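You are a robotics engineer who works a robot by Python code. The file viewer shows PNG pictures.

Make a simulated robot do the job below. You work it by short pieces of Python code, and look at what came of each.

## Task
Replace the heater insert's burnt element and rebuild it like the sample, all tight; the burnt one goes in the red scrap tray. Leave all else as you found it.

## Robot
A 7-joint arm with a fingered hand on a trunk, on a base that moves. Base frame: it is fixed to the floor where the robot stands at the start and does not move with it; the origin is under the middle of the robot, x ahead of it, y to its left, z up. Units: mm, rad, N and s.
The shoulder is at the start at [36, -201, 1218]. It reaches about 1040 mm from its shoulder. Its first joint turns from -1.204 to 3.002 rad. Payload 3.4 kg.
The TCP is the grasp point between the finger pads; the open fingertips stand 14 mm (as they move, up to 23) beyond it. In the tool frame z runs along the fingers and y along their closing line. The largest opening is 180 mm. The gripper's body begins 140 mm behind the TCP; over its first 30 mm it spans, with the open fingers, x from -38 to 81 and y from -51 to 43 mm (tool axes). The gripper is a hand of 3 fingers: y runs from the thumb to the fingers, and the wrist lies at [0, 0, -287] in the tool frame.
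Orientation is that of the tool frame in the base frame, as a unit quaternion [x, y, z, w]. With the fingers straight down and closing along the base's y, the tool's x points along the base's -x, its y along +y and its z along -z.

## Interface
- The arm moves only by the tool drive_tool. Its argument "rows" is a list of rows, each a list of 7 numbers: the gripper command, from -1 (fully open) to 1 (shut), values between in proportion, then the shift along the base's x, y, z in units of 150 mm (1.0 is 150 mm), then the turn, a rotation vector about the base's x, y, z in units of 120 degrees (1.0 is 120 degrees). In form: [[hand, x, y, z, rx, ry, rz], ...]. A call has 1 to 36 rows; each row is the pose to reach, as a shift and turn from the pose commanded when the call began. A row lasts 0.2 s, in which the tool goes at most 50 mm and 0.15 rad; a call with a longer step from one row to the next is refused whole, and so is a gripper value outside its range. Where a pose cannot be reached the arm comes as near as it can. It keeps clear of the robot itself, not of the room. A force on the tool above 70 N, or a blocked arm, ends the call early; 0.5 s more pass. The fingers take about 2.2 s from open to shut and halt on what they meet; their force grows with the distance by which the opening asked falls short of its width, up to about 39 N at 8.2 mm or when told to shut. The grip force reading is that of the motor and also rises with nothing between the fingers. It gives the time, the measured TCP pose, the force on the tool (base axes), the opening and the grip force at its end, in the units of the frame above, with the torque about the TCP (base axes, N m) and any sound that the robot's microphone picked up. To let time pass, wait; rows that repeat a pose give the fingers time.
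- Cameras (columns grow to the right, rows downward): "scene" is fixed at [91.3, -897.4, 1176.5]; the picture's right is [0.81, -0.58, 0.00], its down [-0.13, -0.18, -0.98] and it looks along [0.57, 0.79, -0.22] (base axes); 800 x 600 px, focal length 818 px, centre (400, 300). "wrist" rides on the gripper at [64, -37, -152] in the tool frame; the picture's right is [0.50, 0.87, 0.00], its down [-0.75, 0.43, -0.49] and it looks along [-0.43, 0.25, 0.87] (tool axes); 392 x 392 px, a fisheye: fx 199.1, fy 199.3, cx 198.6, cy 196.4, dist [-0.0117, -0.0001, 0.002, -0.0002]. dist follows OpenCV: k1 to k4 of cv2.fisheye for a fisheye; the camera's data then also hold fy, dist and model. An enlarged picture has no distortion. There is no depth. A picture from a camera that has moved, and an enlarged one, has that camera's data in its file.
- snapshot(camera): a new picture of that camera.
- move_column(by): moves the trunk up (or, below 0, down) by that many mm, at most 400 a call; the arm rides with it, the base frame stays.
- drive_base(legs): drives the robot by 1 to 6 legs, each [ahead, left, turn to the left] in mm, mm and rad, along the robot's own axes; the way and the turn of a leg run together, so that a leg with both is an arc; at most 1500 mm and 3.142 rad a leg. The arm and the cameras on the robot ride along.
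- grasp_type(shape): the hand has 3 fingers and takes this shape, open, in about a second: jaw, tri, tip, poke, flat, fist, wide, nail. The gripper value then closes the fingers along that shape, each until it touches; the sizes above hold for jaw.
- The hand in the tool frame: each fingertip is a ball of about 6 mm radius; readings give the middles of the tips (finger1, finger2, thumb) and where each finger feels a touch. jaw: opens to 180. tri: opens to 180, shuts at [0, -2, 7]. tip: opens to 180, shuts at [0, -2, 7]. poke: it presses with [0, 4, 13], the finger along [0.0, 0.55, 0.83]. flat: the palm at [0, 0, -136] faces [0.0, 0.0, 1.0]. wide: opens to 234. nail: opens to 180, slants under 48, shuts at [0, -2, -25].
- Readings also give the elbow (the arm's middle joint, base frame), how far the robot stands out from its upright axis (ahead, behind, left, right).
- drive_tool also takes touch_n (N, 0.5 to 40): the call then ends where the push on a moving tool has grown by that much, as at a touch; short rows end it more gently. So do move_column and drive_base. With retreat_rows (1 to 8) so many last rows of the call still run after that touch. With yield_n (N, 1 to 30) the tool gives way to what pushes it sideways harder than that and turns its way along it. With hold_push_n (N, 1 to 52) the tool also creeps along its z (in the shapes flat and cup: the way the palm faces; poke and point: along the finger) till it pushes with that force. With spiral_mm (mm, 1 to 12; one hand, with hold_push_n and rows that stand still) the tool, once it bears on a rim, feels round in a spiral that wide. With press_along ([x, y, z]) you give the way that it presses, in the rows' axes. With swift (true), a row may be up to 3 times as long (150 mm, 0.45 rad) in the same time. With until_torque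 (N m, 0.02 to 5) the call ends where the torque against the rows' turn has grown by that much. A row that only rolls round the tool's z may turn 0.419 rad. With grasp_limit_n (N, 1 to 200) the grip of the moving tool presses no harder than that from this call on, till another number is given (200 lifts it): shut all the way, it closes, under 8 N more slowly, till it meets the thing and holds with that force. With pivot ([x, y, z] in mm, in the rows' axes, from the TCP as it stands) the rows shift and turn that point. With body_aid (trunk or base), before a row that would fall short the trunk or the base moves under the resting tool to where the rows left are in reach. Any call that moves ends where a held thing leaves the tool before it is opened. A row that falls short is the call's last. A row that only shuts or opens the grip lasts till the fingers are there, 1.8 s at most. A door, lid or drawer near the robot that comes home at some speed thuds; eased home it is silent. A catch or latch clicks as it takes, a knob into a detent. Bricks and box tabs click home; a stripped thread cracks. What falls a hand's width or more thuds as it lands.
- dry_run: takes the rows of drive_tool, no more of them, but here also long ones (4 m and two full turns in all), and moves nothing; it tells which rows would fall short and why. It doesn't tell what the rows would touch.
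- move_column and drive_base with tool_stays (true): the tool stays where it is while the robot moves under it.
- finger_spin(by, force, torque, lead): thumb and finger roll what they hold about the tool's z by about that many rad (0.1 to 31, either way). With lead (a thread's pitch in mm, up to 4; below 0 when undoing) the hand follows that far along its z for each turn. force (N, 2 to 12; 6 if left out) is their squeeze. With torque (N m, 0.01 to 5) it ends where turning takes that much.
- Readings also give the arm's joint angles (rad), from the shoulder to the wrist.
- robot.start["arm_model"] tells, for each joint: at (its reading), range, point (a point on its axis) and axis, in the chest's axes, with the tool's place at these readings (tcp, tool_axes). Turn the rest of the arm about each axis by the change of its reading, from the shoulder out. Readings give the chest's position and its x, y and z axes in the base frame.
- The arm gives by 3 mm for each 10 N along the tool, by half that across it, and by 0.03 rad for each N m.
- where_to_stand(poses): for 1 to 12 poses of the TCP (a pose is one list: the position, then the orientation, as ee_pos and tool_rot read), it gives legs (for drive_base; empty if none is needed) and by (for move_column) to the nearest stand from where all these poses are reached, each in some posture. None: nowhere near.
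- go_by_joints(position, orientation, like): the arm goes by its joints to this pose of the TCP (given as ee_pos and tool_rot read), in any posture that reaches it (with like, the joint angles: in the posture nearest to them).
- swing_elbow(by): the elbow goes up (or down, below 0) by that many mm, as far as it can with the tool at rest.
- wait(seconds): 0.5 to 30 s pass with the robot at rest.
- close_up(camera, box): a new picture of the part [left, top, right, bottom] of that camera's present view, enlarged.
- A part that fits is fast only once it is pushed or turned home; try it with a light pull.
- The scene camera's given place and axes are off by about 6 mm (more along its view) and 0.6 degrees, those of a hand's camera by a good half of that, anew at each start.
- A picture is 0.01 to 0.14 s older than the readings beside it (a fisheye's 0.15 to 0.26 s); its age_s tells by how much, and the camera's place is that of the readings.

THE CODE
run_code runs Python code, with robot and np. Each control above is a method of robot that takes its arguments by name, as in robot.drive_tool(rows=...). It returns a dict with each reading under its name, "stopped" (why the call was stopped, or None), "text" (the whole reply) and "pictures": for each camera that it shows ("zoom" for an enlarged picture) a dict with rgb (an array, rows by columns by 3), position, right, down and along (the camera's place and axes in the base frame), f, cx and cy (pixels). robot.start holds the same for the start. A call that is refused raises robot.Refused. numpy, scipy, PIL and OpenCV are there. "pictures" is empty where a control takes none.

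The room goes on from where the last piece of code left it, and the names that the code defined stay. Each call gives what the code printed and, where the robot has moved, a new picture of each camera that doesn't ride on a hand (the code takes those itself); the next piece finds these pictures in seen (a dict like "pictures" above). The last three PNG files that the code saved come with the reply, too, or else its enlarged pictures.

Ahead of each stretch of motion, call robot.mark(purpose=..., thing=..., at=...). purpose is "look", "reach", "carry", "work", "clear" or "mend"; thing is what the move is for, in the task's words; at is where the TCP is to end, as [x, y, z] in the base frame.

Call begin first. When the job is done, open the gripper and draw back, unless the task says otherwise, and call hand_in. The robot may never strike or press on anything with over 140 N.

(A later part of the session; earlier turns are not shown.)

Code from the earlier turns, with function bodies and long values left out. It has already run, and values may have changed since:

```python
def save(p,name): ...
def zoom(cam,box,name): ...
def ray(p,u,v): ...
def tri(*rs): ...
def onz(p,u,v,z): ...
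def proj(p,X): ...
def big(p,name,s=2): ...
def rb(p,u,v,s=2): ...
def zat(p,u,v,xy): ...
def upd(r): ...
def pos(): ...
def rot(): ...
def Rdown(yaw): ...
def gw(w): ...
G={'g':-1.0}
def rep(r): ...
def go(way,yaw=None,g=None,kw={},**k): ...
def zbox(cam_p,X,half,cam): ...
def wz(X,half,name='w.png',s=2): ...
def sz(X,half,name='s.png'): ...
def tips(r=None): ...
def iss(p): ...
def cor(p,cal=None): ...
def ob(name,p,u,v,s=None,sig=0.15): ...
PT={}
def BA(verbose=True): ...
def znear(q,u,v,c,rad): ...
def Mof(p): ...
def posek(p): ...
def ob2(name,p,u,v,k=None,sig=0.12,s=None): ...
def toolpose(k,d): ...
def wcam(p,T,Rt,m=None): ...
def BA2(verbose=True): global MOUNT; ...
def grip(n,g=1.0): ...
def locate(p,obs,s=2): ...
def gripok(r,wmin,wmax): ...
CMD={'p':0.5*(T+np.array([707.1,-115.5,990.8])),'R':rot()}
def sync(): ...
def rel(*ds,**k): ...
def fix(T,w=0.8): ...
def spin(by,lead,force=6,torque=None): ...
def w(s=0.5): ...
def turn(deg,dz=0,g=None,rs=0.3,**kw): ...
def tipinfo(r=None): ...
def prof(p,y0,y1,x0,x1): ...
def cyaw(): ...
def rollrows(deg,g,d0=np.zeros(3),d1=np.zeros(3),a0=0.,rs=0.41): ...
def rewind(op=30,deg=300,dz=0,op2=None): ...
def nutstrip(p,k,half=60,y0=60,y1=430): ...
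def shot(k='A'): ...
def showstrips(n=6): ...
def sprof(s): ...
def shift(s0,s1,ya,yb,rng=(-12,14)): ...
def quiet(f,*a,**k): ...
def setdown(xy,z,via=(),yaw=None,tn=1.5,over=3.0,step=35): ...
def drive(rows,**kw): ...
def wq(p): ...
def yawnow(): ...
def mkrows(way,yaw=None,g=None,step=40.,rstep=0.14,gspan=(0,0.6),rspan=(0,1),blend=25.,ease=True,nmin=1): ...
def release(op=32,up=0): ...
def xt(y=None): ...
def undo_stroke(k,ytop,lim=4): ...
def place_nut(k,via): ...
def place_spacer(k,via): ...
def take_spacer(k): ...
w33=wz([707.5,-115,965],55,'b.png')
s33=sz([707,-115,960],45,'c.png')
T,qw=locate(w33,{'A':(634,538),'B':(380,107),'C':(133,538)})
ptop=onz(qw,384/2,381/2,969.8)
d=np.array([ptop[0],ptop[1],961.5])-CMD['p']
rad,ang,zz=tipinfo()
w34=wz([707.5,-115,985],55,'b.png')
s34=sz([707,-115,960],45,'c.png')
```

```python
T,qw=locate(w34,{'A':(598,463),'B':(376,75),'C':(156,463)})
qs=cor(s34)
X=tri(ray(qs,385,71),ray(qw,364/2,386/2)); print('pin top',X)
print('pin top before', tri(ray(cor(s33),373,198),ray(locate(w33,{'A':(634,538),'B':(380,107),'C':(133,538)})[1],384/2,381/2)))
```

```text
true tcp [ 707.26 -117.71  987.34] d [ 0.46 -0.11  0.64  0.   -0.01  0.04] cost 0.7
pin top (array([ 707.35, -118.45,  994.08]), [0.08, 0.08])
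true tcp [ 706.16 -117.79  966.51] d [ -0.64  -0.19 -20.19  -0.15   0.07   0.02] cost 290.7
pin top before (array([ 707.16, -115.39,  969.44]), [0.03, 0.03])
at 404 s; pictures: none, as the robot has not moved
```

```python
r=drive([[G['g'],0,min(z/8,1)*2.2/150,z/150,0,0,0] for z in (2,6,10,14,18,22,26,28)])
tipinfo()
w35=wz([707.5,-115,1000],55,'b.png'); s35=sz([707,-115,980],60,'c.png')
```

```text
t 405.8 stop None pos [706.0, -115.2, 1017.8] ypr [34.55 -0.25  0.4 ] F [0.0, 0.0, 0.0] T [0.01, 0.0, -0.01] w 11.8 gf 12.3
   cmd [ 707.07 -114.96 1017.5 ] meas-cmd [-1.07 -0.24  0.3 ] tips [[6.1, 2.0, 6.6], [-6.7, 3.3, 6.4], [-0.7, -8.4, 5.4]] [[4.8, 3.3, 5.7], [-5.2, 2.9, 5.6], [0.2, -6.9, 4.8]]
   r [6.42 7.47 8.43] ang [-11.85   3.78  -4.76] z [6.6 6.4 5.4]
at 406 s; pictures: scene, b.png, c.png
```

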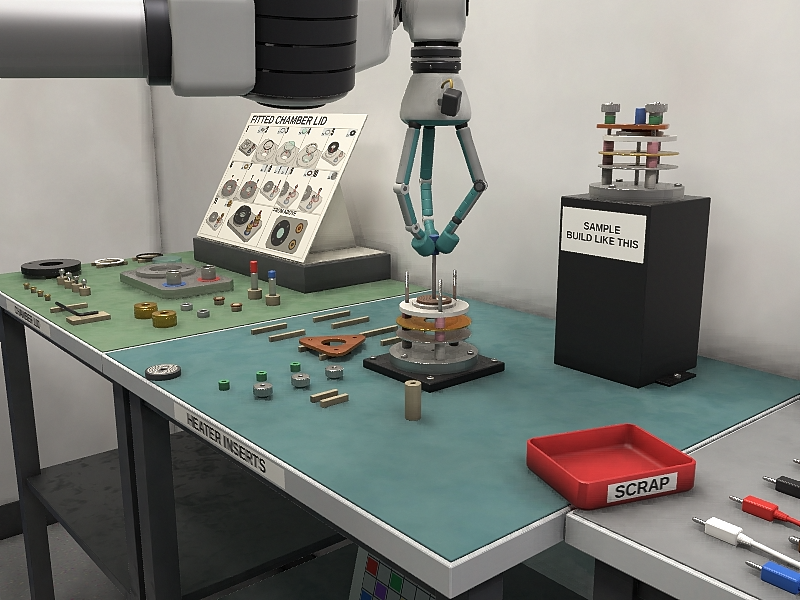

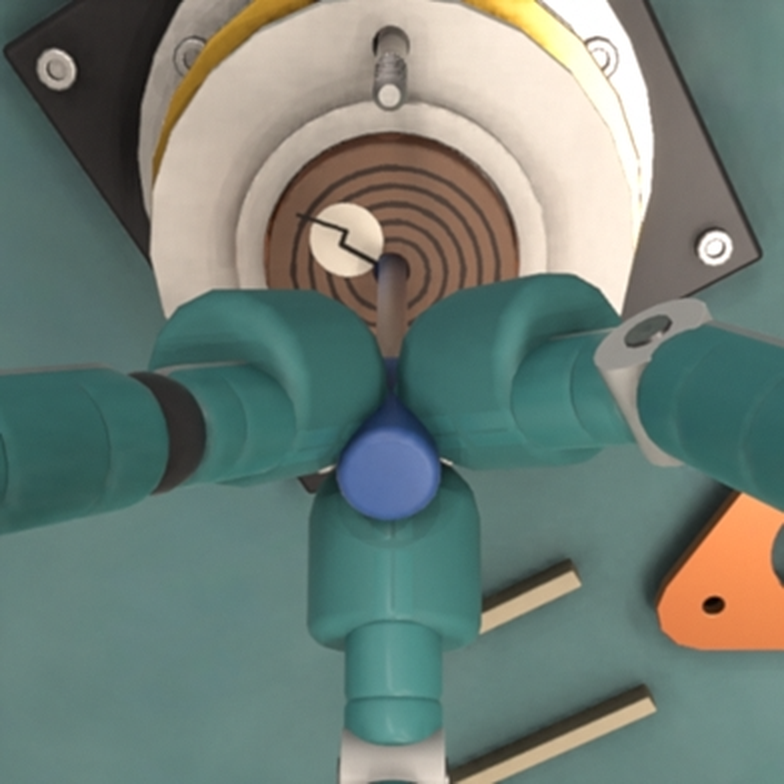

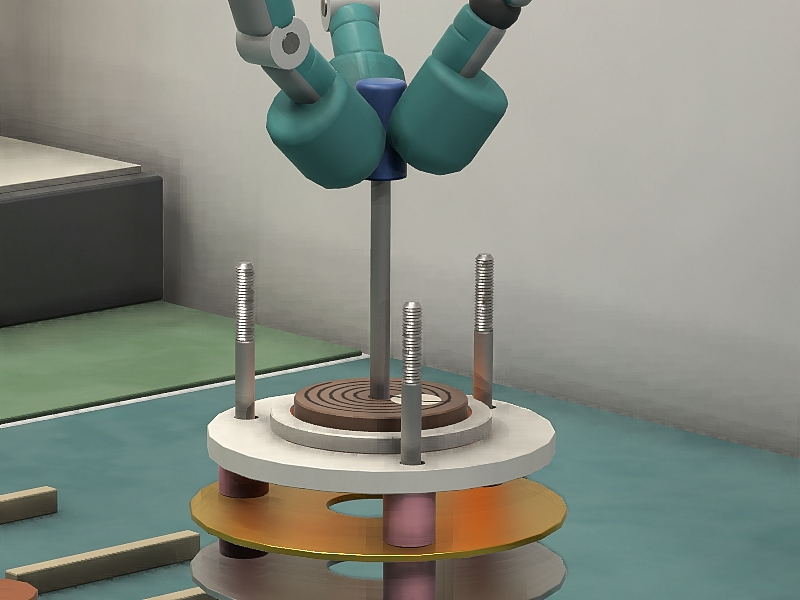

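```python
robot.mark(purpose='carry',thing='blue pin, to its wooden holder',at=[587.1,-234.9,965])
r=rel([0,0,36],step=9)
tipinfo()
if not r['stopped']:
    r=go([[707,-115,1090],[650,-172,1088],[587.1,-234.9,1045],[587.1,-234.9,999]],step=30,blend=18)
    tipinfo()
w36=wz([587,-235,915],45,'b.png'); s36=sz([587,-235,940],75,'c.png'); s36b=sz([587,-235,895],25,'a.png')
```

```text
t 407.3 stop None pos [706.2, -115.0, 1053.4] ypr [34.55 -0.25  0.4 ] F [-0.3, -0.5, -0.3] T [0.0, -0.01, 0.02] w 12.6 gf 11.6
   cmd [ 707.07 -114.96 1053.5 ] meas-cmd [-0.87 -0.04 -0.1 ] tips [[6.7, 3.4, 5.0], [-6.7, 3.3, 6.4], [-0.7, -8.4, 5.4]] [[5.5, 4.0, 5.7], [-5.9, 3.9, 6.3], [0.2, -7.1, 5.0]]
   r [7.51 7.47 8.43] ang [-3.09  3.78 -4.76] z [5.  6.4 5.4]
t 410.1 stop None pos [585.4, -234.6, 997.2] ypr [34.55 -0.25  0.4 ] F [0.8, 0.0, -0.3] T [0.02, 0.01, -0.04] w 12.6 gf 12.2
   cmd [ 587.1 -234.9  999. ] meas-cmd [-1.7  0.3 -1.8] tips [[6.4, 3.8, 5.6], [-6.7, 3.3, 6.4], [-0.7, -8.4, 5.4]] [[6.1, 2.6, 5.8], [-5.7, 4.0, 6.3], [0.0, -7.1, 5.0]]
   r [7.44 7.47 8.43] ang [ 0.7   3.78 -4.76] z [5.6 6.4 5.4]
at 410 s; pictures: scene, b.png, c.png, a.png
```

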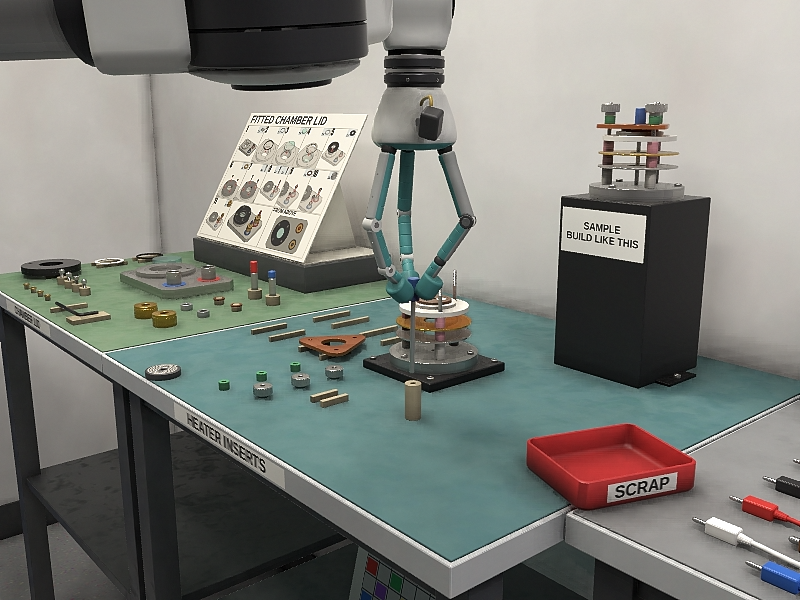

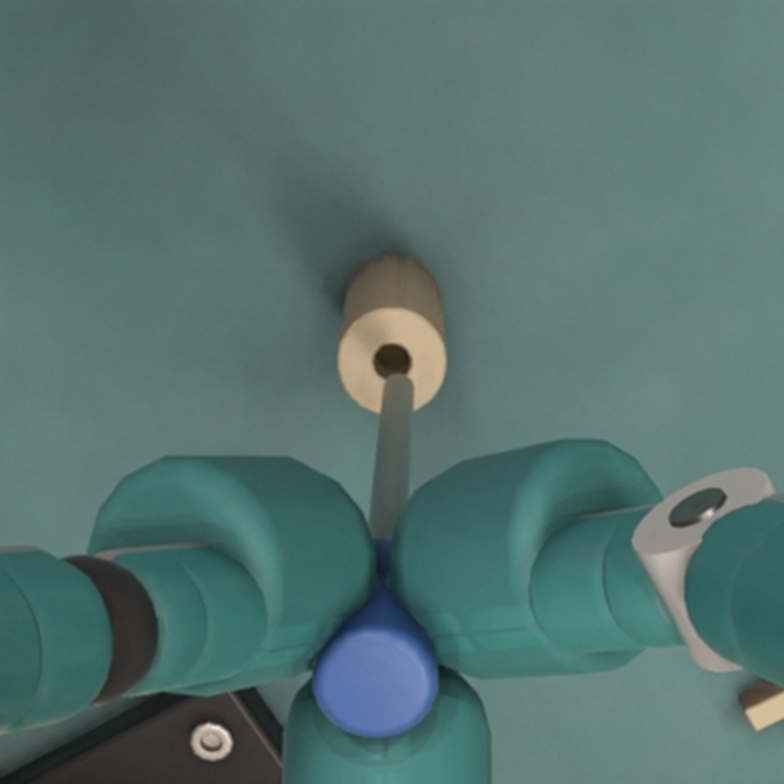

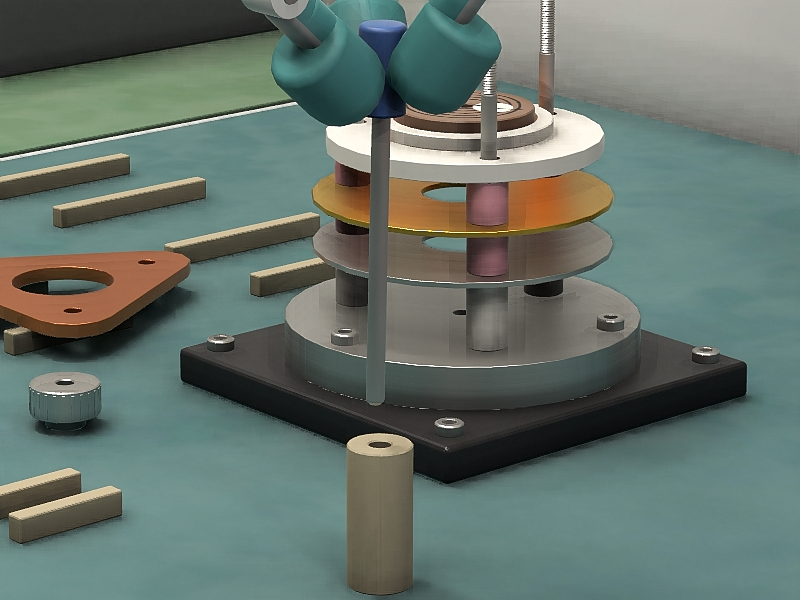

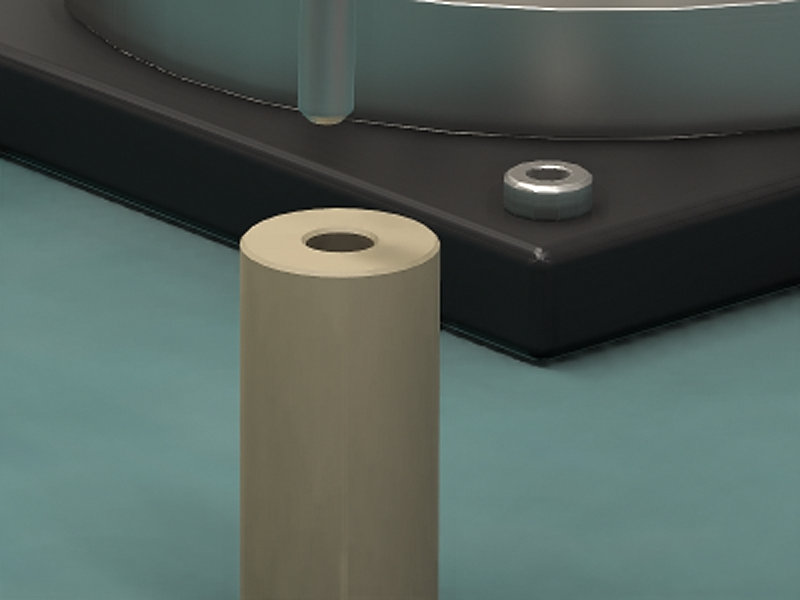

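```python
qs=cor(s36b); qw=wq(w36)
H=tri(ray(qs,340,242),ray(qw,392/2,361/2)); Pt=tri(ray(qs,326.5,113),ray(qw,398.5/2,389/2))
print(H,Pt,H[0]-Pt[0])
print(tri(ray(cor(s36),383,26),ray(qw,375/2,681/2)))
print(onz(qw,392/2,361/2,890.1), onz(qw,398.5/2,389/2,Pt[0][2]))
```

```text
(array([ 585.6 , -235.38,  890.27]), [1.02, 1.02]) (array([ 585.11, -233.91,  902.08]), [1.03, 1.03]) [  0.49  -1.47 -11.81]
(array([ 586.43, -235.35, 1004.83]), [0.65, 0.65])
[ 584.82 -234.7   890.1 ] [ 584.31 -233.27  902.08]
at 410 s; pictures: none, as the robot has not moved
```

```python
r=drive([[G['g'],0.5/150,-1.5/150,-3/150,0,0,0],[G['g'],0.5/150,-1.5/150,-8.5/150,0,0,0]],touch_n=2)
w37=wz([587,-235,895],30,'b.png'); s37=sz([587,-235,895],25,'a.png')
```

```text
t 411.1 stop None pos [586.7, -237.8, 989.2] ypr [34.55 -0.25  0.4 ] F [-0.5, 0.3, -1.1] T [0.02, 0.05, -0.01] w 12.5 gf 12.0
   cmd [ 587.6 -236.4  990.5] meas-cmd [-0.9 -1.4 -1.3] tips [[6.4, 3.8, 5.6], [-6.7, 3.3, 6.4], [-0.7, -8.4, 5.4]] [[5.3, 2.7, 4.7], [-6.0, 4.1, 6.5], [-0.3, -6.7, 4.8]]
at 411 s; pictures: scene, b.png, a.png
```

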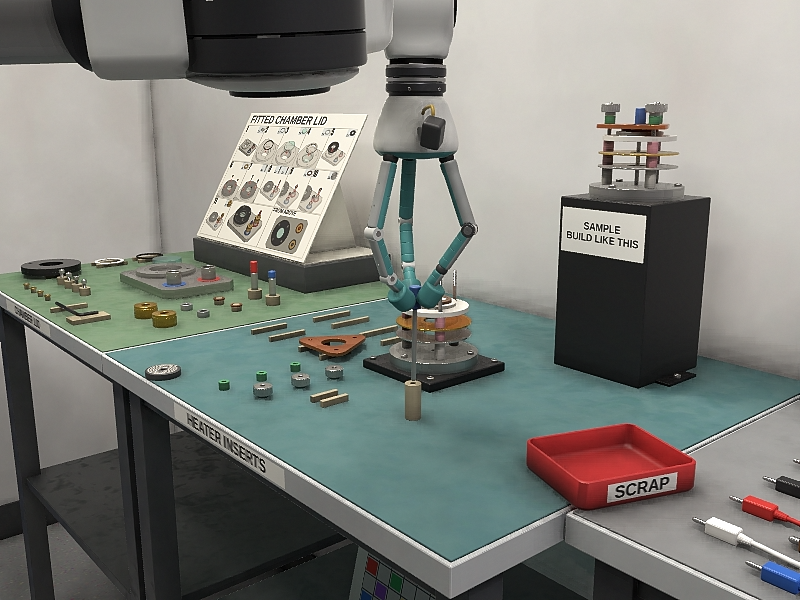

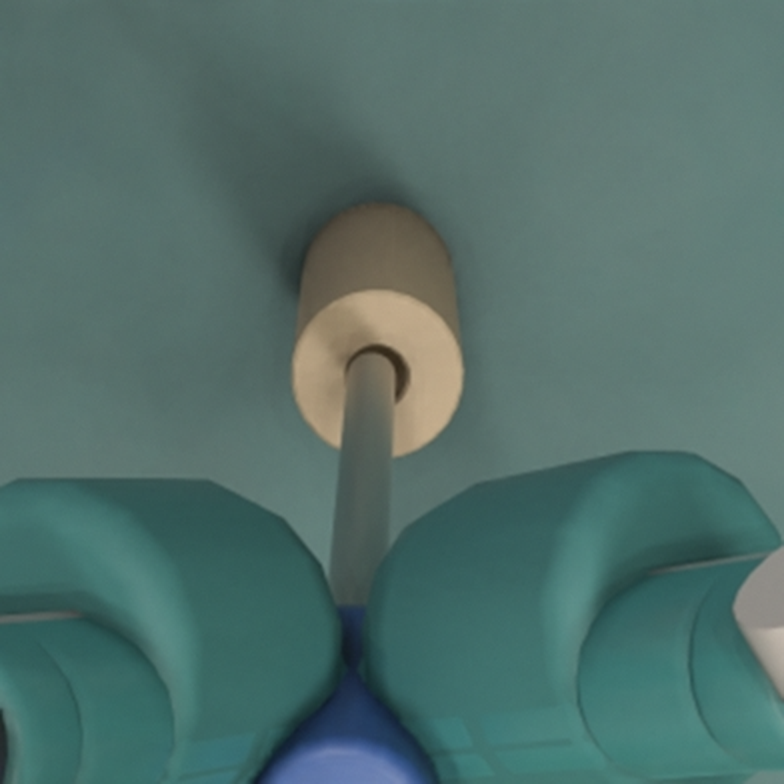

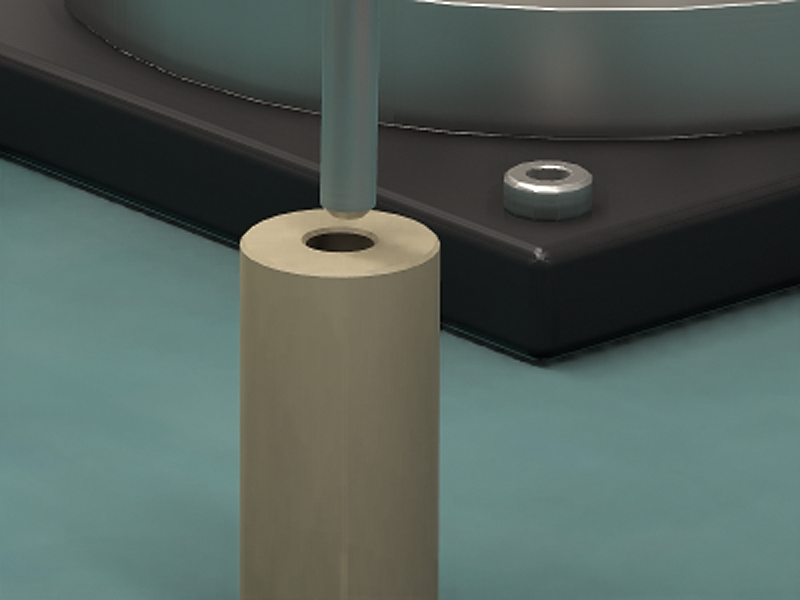

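```python
r=drive([[G['g'],-0.1/150,0.8/150,-z/150,0,0,0] for z in (2,5,9,14,19,24,29,33,36,39,42)],touch_n=3)
tipinfo()
s38=sz([587,-235,915],70,'a.png')
```

```text
t 414.0 stop None pos [586.0, -236.0, 946.8] ypr [34.55 -0.25  0.4 ] F [-0.8, 0.2, -0.4] T [0.01, -0.01, -0.02] w 12.5 gf 11.7
   cmd [ 587.5 -235.6  948.5] meas-cmd [-1.5 -0.4 -1.7] tips [[6.4, 3.8, 5.6], [-6.7, 3.3, 6.4], [-0.7, -8.4, 5.4]] [[5.1, 3.0, 5.3], [-6.3, 4.3, 6.2], [-0.4, -7.0, 4.9]]
   r [7.44 7.47 8.43] ang [ 0.7   3.78 -4.76] z [5.6 6.4 5.4]
at 414 s; pictures: scene, a.png
```

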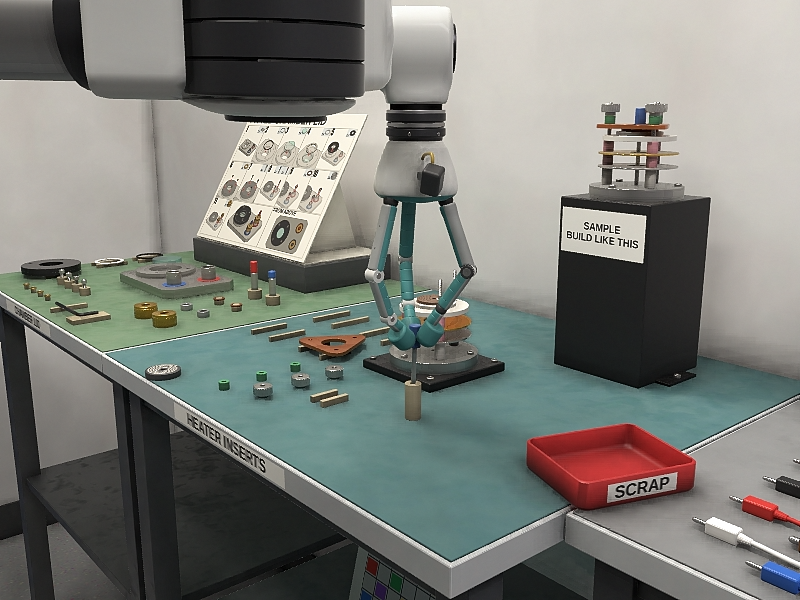

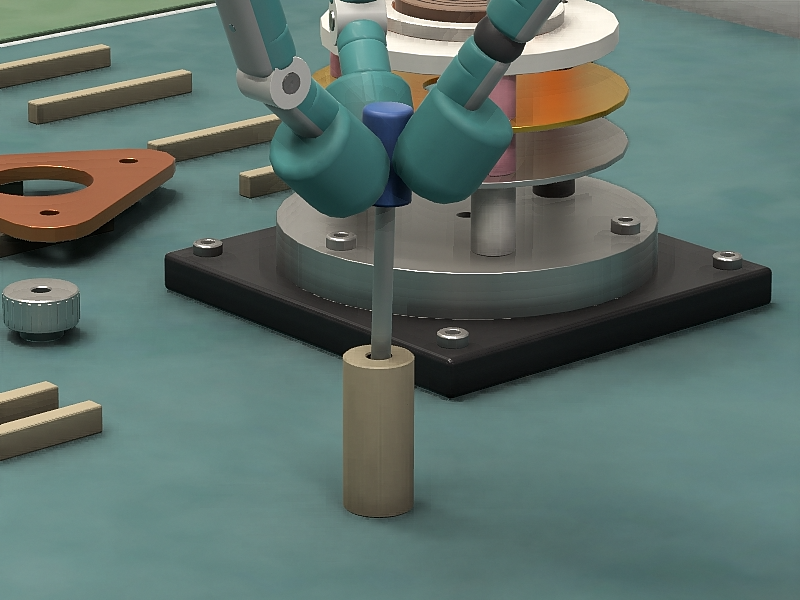

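```python
robot.mark(purpose='clear',thing='blue pin',at=[587.5,-235.6,990])
r=drive([[gw(24),0,0,0,0,0,0]])
sPIN=sz([587,-235,925],50,'a.png')
robot.mark(purpose='reach',thing='burnt element',at=[707.5,-115.3,954])
r=go([[587.5,-235.6,1000],[650,-172,1012],[707.7,-115.3,1008],[707.7,-115.3,966]],34.5,gw(49),gspan=(0.25,0.75),step=35,blend=18)
w39=wz([707.5,-115,955],58,'b.png'); s39=sz([707,-115,950],45,'c.png')
print([np.round(proj(wq(w39),PT[k])*2,1) for k in 'ABC'])
```

```text
t 415.7 stop None pos [585.8, -236.1, 946.9] ypr [34.55 -0.25  0.4 ] F [0.4, -0.3, 0.2] T [-0.01, 0.0, 0.02] w 23.7 gf 0.0
   cmd [ 587.5 -235.6  948.5] meas-cmd [-1.7 -0.5 -1.6] tips [[15.9, 9.6, 7.4], [-15.6, 9.8, 7.0], [0.2, -17.5, 7.3]] None
t 418.3 stop None pos [705.3, -115.7, 968.1] ypr [34.55 -0.03  0.11] F [0.5, 0.1, -0.1] T [-0.04, -0.05, -0.02] w 49.3 gf 0.0
   cmd [ 707.7 -115.3  966. ] meas-cmd [-2.4 -0.4  2.1] tips [[26.1, 15.0, 7.5], [-27.4, 15.7, 7.4], [-0.3, -31.6, 7.0]] None
[array([599.7, 572.8]), array([366.4, 178.7]), array([145.1, 572.8])]
at 418 s; pictures: scene, a.png, b.png, c.png
```

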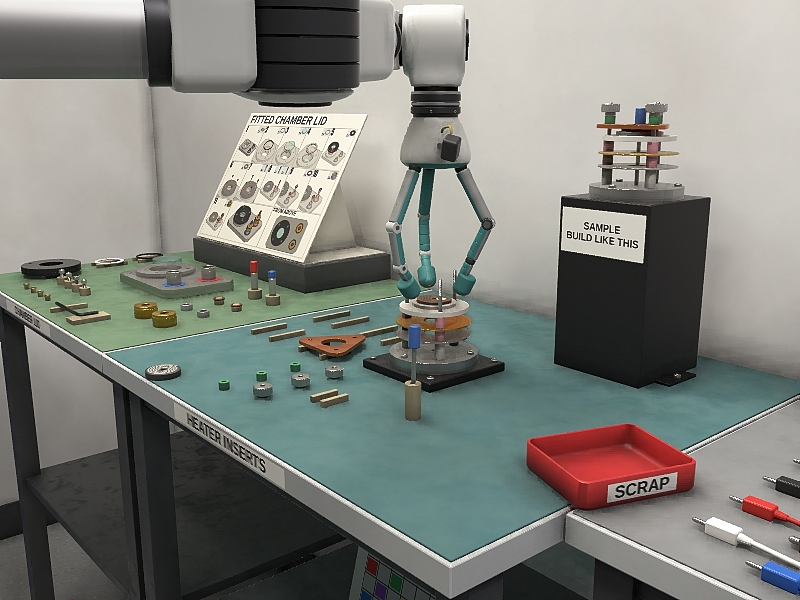

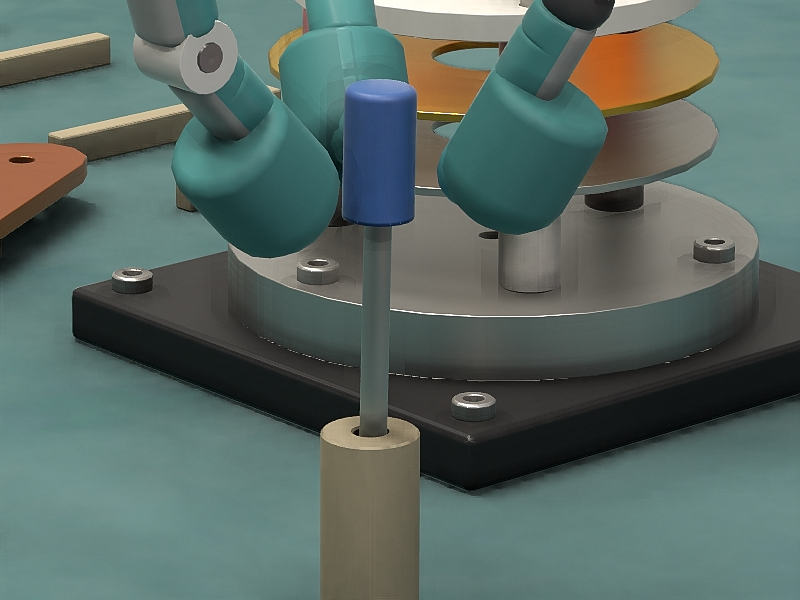

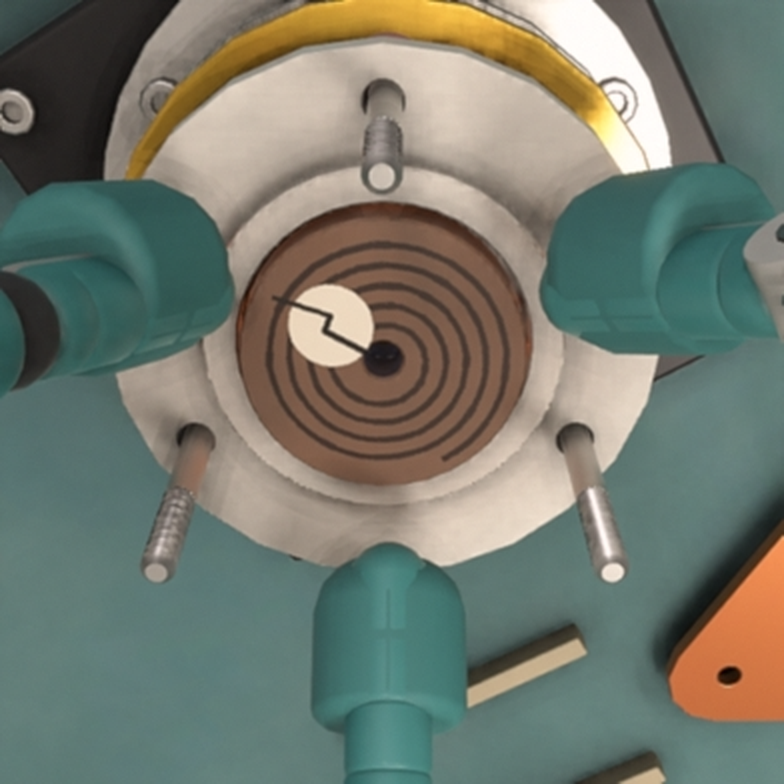

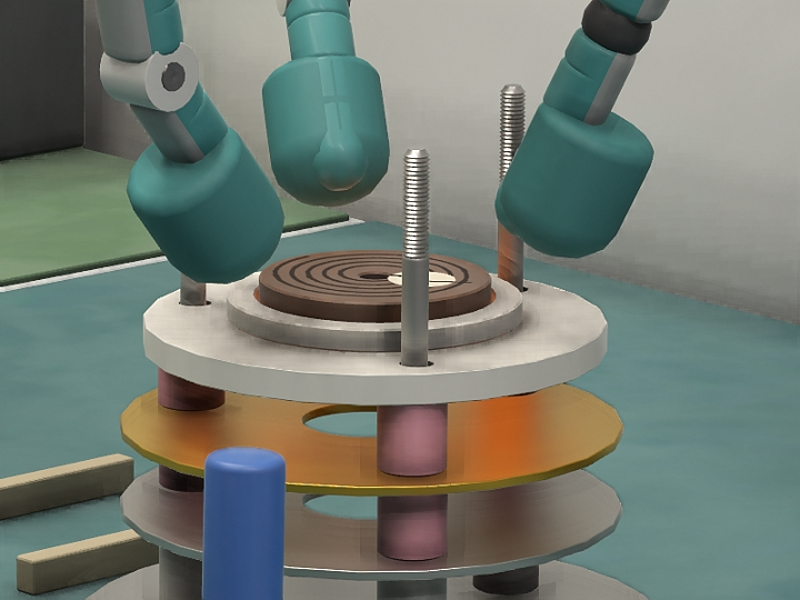

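```python
T,qw=locate(w39,{'A':(612,572),'B':(381,177),'C':(156,572)})
qs=cor(s39)
E=tri(ray(qs,375,276),ray(qw,383/2,358/2)); print('el hole',E)
E=E[0]
for nm,(u,v),z in [('el L',(240,355),944.6),('el R',(528,355),944.6),('el bot',(383,484),944.6),('ring bot',(383,503),940.5),('ring R',(562,350),940.5),('ring top',(383,169),940.5),('ring in top',(383,202),940.5)]:
    X=onz(qw,u/2,v/2,z); print(nm,X,np.linalg.norm(X[:2]-E[:2]))
for nm,(u,v),rad in [('el front top',(375,304),22),('ring in front',(375,322),23.3),('ring front top',(375,332),28),('ring front bot',(375,351),28)]:
    print(nm,znear(qs,u,v,E[:2],rad))
sT=sz([632,-458,870],75,'a.png')
```

```text
true tcp [ 706.87 -116.16  967.88] d [ 1.57 -0.46 -0.22  0.    0.01  0.02] cost 1.8
el hole (array([ 707.9 , -115.34,  944.04]), [0.05, 0.05])
el L [ 727.04 -125.24  944.6 ] 21.54416870329604
el R [ 687.78 -106.54  944.6 ] 21.9665836585768
el bot [717.23 -96.03 944.6 ] 21.450658742742657
ring bot [719.82 -90.84 940.5 ] 27.24190204238812
ring R [ 683.06 -103.32  940.5 ] 27.600558615555563
ring top [ 695.83 -140.19  940.5 ] 27.62287267679715
ring in top [ 697.91 -135.9   940.5 ] 22.857331086422406
Traceback (most recent call last):
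  File "code108", line 9, in <module>
    print(nm,znear(qs,u,v,E[:2],rad))
             ~~~~~^^^^^^^^^^^^^^^^^^
  File "code13", line 4, in znear
    vd=(np.array(c)-q['position'])[:2]; vd/=np.linalg.norm(vd); return round(float(zat(q,u,v,np.array(c[:2])-vd*rad)[2]),1)
        ~~~~~~~~~~~^~~~~~~~~~~~~~
ValueError: operands could not be broadcast together with shapes (2,) (3,)
at 418 s; pictures: none, as the robot has not moved
```

```python
for nm,(u,v),rad in [('el front top',(375,304),21.7),('ring in front',(375,322),23),('ring front top',(375,332),27.6),('ring front bot',(375,351),27.6)]:
    print(nm,znear(qs,u,v,E,rad))
sT=sz([632,-458,870],75,'a.png')
```

```text
el front top 943.8
ring in front 940.7
ring front top 939.9
ring front bot 936.3
at 418 s; pictures: a.png
```

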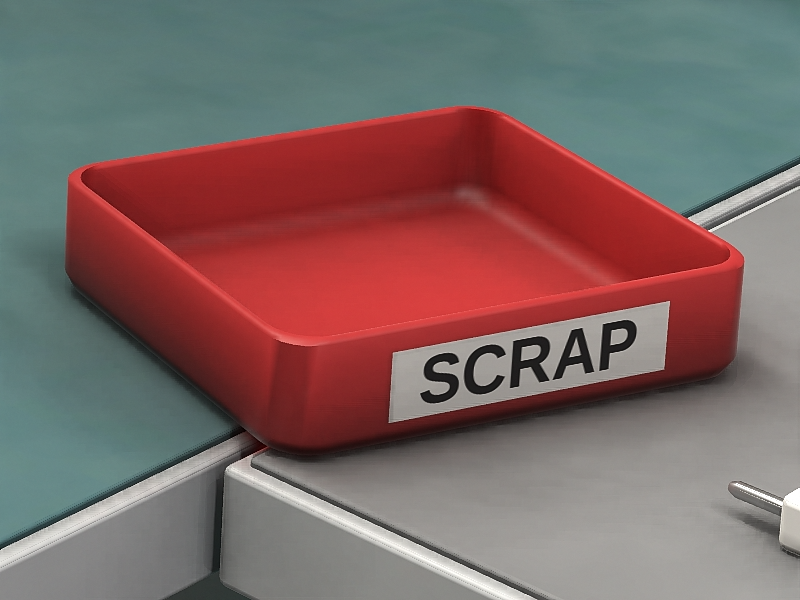

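```python
qT=cor(sT)
fb=onz(qT,300,455,850.3); print('front bottom',fb); zr=zat(qT,297,346,fb[:2])[2]; print('rim z',zr)
cs=np.array([onz(qT,u,v,zr) for u,v in [(68,173),(470,105),(744,254),(297,346)]]); print(cs, cs.mean(0))
TRAY=cs.mean(0)
fix(T,0.8)
r=go([[E[0],E[1],958.5]],step=6)
r=go([[E[0],E[1],951]],step=1.5,ease=False,kw=dict(touch_n=2))
tipinfo()
w40=wz([707.5,-115,950],58,'b.png'); s40=sz([707,-115,950],45,'c.png')
print([np.round(proj(wq(w40),PT[k])*2,1) for k in 'ABC'])
```

```text
front bottom [ 580.26 -487.45  850.3 ]
rim z 874.8060462403957
[[ 603.77 -392.85  874.81]
 [ 714.47 -419.51  874.81]
 [ 693.99 -512.01  874.81]
 [ 579.03 -486.03  874.81]] [ 647.81 -452.6   874.81]
t 419.1 stop None pos [707.0, -116.2, 956.4] ypr [34.55 -0.03  0.11] F [-0.4, 0.6, -0.8] T [-0.02, 0.0, -0.01] w 49.3 gf 0.1
   cmd [ 707.9  -115.34  958.5 ] meas-cmd [-0.9  -0.86 -2.1 ] tips [[26.1, 15.0, 7.5], [-27.4, 15.7, 7.4], [-0.3, -31.6, 7.0]] None
t 420.7 stop stopped in row 5: the force on the tool changed by as much as was asked; the commanded pose now lies on the row's line, as far along as the tool got pos [708.7, -113.2, 951.8] ypr [34.55 -0.03  0.11] F [-0.3, 0.7, 0.4] T [-0.01, 0.0, 0.01] w 49.7 gf 0.1
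   cmd [ 707.9  -115.34  951.8 ] meas-cmd [0.8  2.14 0.  ] tips [[26.8, 16.2, 7.8], [-27.4, 15.7, 7.4], [-0.3, -31.6, 7.0]] [[24.9, 13.3, 11.1], None, None]
   r [31.32 31.58 31.6 ] ang [ 1.15  0.19 -0.54] z [7.8 7.4 7. ]
[array([623.3, 598.3]), array([366.9, 161.6]), array([118.5, 598.3])]
at 421 s; pictures: scene, b.png, c.png
```

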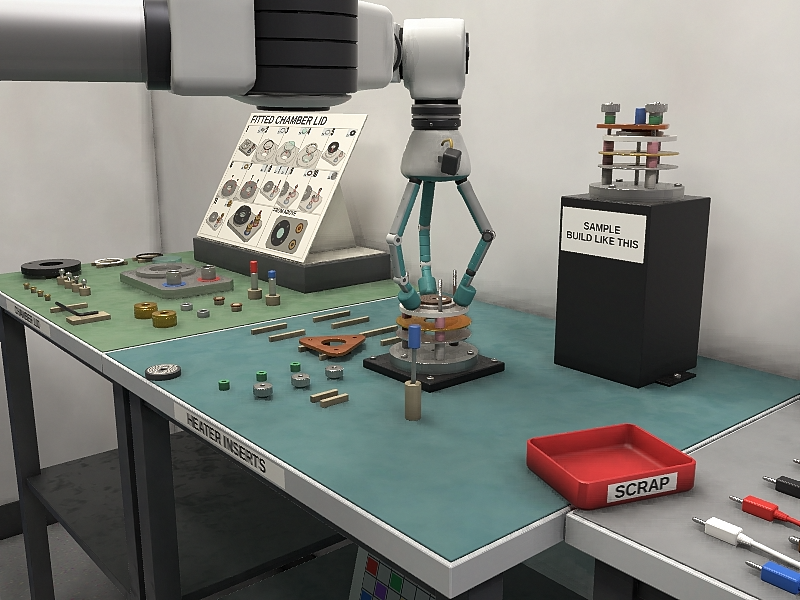

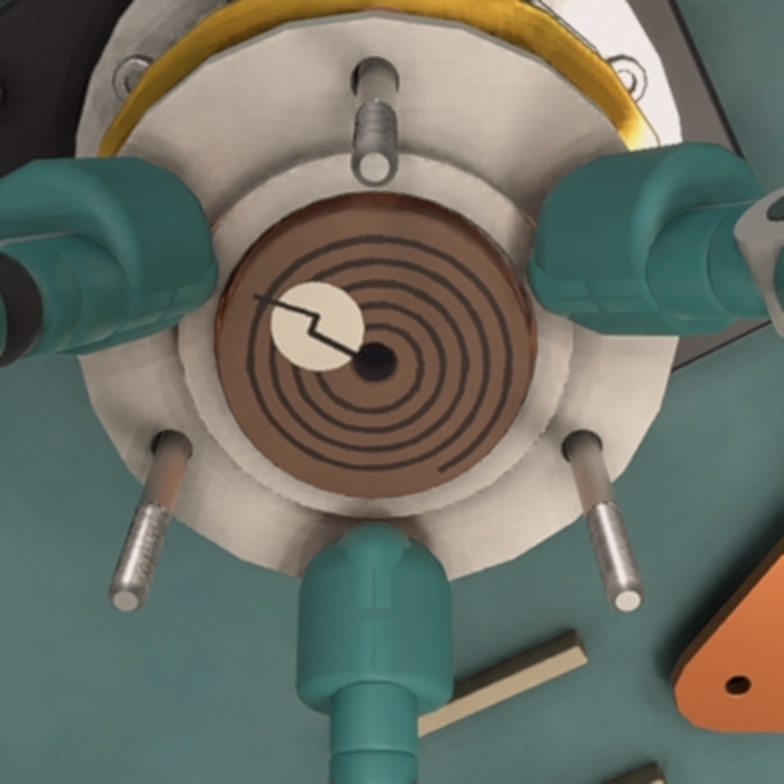

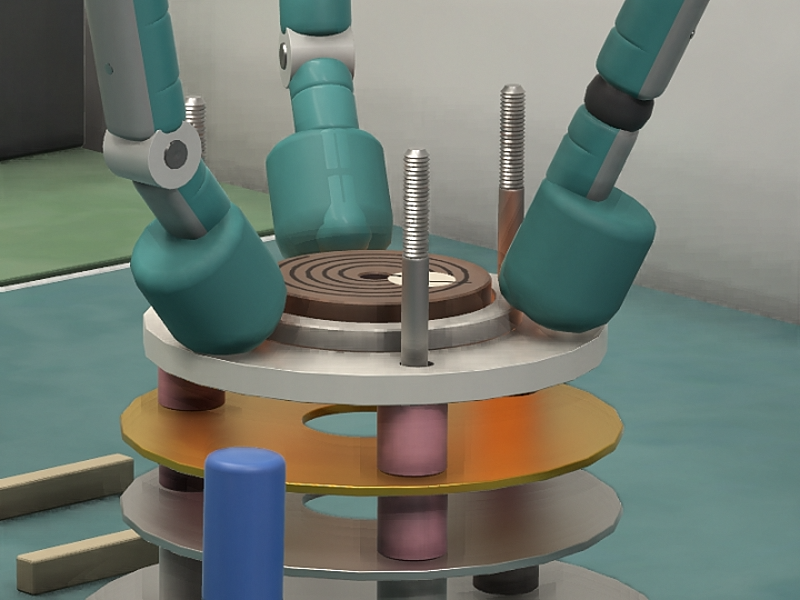

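```python
T,qw=locate(w40,{'A':(627,599),'B':(374,165),'C':(125,599)})
fix(T,0.8)
d=np.array([E[0],E[1],953.0])-CMD['p']; print(d)
robot.mark(purpose='reach',thing='burnt element',at=[E[0],E[1],953])
r=drive([[G['g'],*(d/150),0,0,0],[gw(39),*(d/150),0,0,0]],grasp_limit_n=4)
tipinfo()
w41=wz([707.5,-115,950],58,'b.png'); s41=sz([707,-115,950],45,'c.png')
```

```text
true tcp [ 709.08 -113.9   952.31] d [ 0.38 -0.7   0.51  0.01  0.    0.02] cost 0.7
[-0.94 -1.16  0.79]
t 421.8 stop None pos [706.9, -116.3, 954.4] ypr [34.55 -0.18  0.18] F [0.4, 0.8, 1.8] T [-0.01, -0.01, -0.02] w 42.3 gf 3.7
   cmd [ 707.9  -115.34  953.  ] meas-cmd [-1.   -0.96  1.4 ] tips [[24.1, 13.3, 7.9], [-23.4, 13.9, 6.9], [-0.4, -26.1, 6.7]] [[24.1, 14.1, 14.3], [-23.6, 16.8, 14.5], [2.9, -27.0, 13.9]]
   r [27.53 27.22 26.1 ] ang [-1.11 -0.71 -0.88] z [7.9 6.9 6.7]
at 422 s; pictures: scene, b.png, c.png
```

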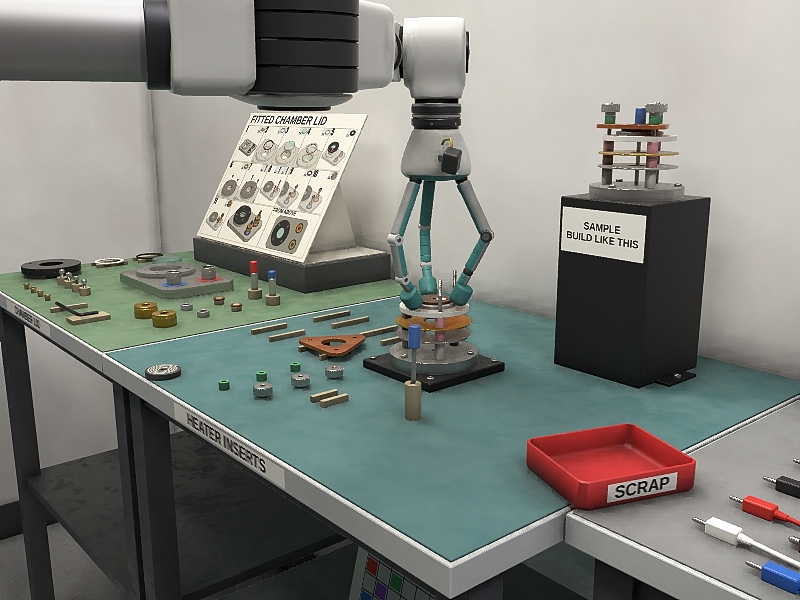

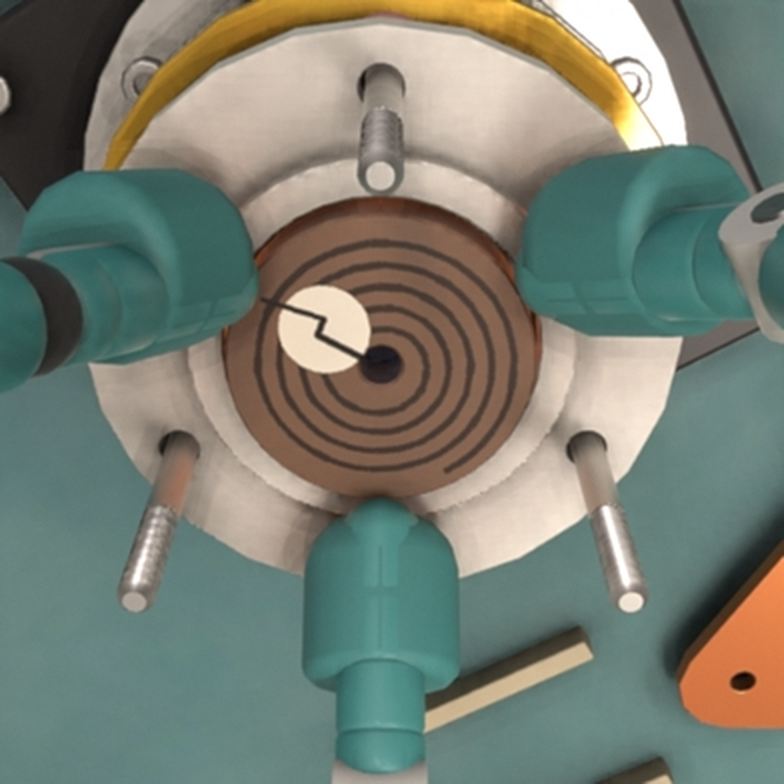

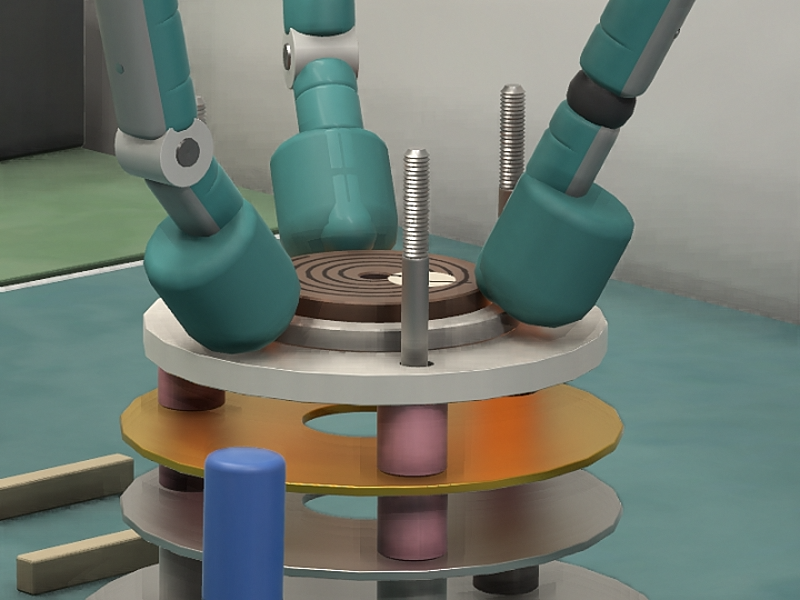

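```python
robot.mark(purpose='carry',thing='burnt element, to the red scrap tray',at=[648,-452.6,872])
r=drive([[G['g'],0,-min(z/6,1)*1.0/150,z/150,0,0,0] for z in (2,5,8,11)])
tipinfo()
w42=wz([707.5,-115,955],58,'b.png'); s42=sz([707,-115,950],45,'c.png')
```

```text
t 422.9 stop stopped in row 4: the held thing left the tool; the commanded pose is now the measured one pos [707.0, -118.6, 958.9] ypr [34.55 -0.14  0.08] F [-0.4, 0.5, 0.3] T [0.05, 0.0, 0.01] w 39.8 gf 0.1
   cmd [ 707.  -118.6  958.9] meas-cmd [0. 0. 0.] tips [[22.3, 13.2, 7.0], [-21.6, 12.0, 7.3], [-0.4, -26.1, 6.7]] None
   r [25.91 24.71 26.1 ] ang [ 0.62  0.95 -0.88] z [7.  7.3 6.7]
at 423 s; pictures: scene, b.png, c.png
```

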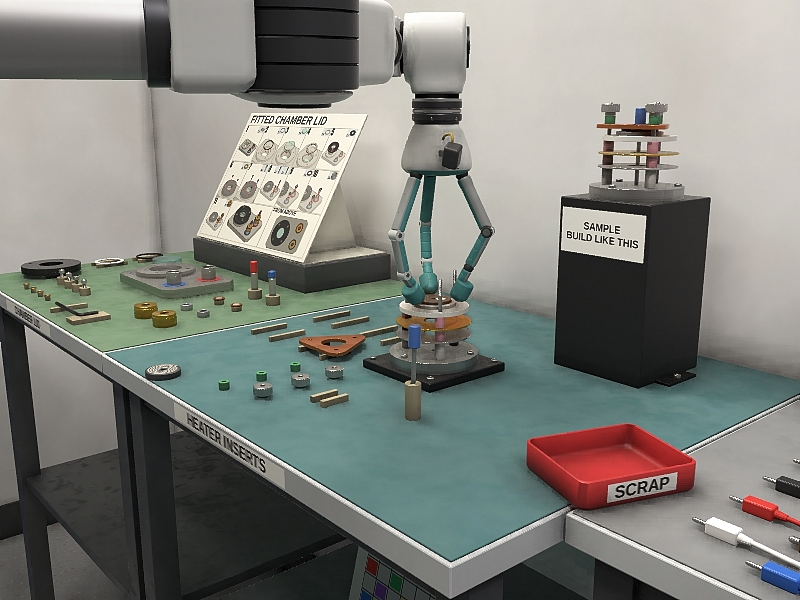

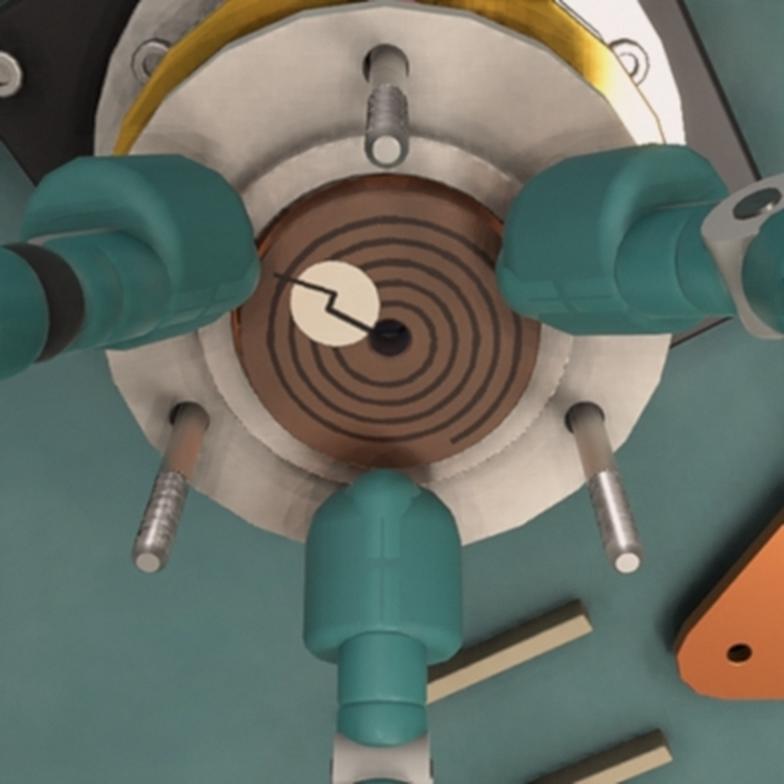

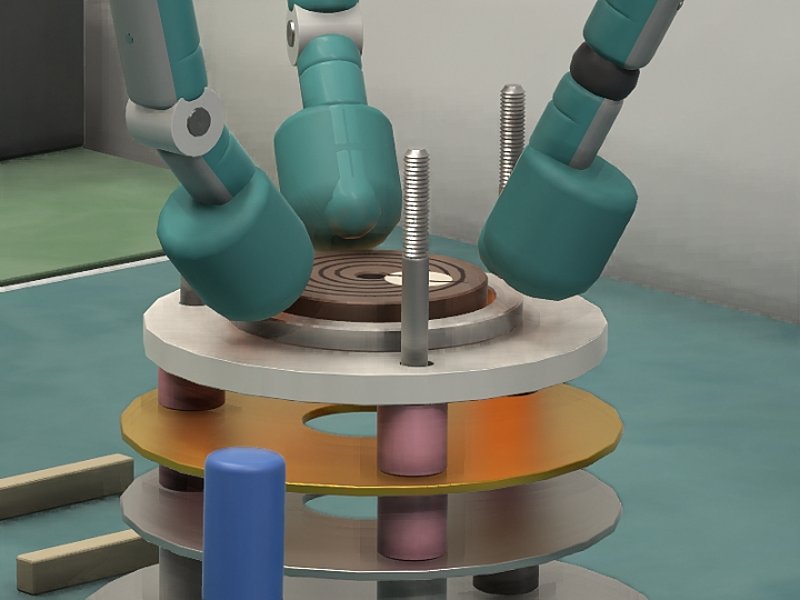

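```python
T,qw=locate(w42,{'A':(627,562),'B':(386,148),'C':(148,562)})
qs=cor(s42); E2=tri(ray(qs,372,276),ray(qw,389/2,337/2)); print(E2)
robot.mark(purpose='mend',thing='burnt element, grip it lower after the slip',at=[707.6,-115.2,951])
fix(T,0.8)
d=np.array([707.6,-115.6,957.0])-CMD['p']; print(d)
r=drive([[gw(44.5),d[0]/150,d[1]/150,0,0,0,0],[gw(44.5),*(d/150),0,0,0]])
r=go([[707.6,-115.6,944]],step=1.5,ease=False,kw=dict(touch_n=14))
tipinfo()
w43=wz([707.5,-115,950],58,'b.png'); s43=sz([707,-115,950],45,'c.png')
print([np.round(proj(wq(w43),PT[k])*2,1) for k in 'ABC'])
```

```text
true tcp [ 708.4  -116.49  959.88] d [ 1.4   2.11  0.98 -0.01  0.01  0.  ] cost 4.9
(array([ 707.67, -114.7 ,  943.96]), [0.06, 0.06])
[-0.52  1.31 -2.68]
t 423.7 stop None pos [706.8, -115.1, 956.2] ypr [34.55 -0.03  0.11] F [-0.2, 0.1, 0.0] T [-0.02, -0.03, 0.01] w 45.5 gf 0.1
   cmd [ 707.6 -115.6  957. ] meas-cmd [-0.8  0.5 -0.8] tips [[24.6, 14.4, 7.4], [-24.6, 14.5, 6.3], [0.4, -29.0, 7.1]] None
t 426.1 stop stopped in row 9: the force on the tool changed by as much as was asked; the commanded pose now lies on the row's line, as far along as the tool got pos [707.3, -113.7, 953.1] ypr [34.69 -0.03  0.11] F [0.0, -0.5, 4.6] T [0.02, 0.0, 0.01] w 44.0 gf 4.5
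   cmd [ 707.6 -115.6  953.1] meas-cmd [-0.3  1.9  0. ] tips [[23.9, 14.0, 5.5], [-23.3, 13.1, 7.3], [-0.4, -25.7, 7.2]] [[23.7, 12.7, 13.5], [-21.9, 15.0, 13.2], [3.5, -29.0, 13.6]]
   r [27.7  26.73 25.7 ] ang [ 0.36  0.65 -0.89] z [5.5 7.3 7.2]
[array([626. , 607.1]), array([372.2, 176.2]), array([127.1, 606. ])]
at 426 s; pictures: scene, b.png, c.png
```

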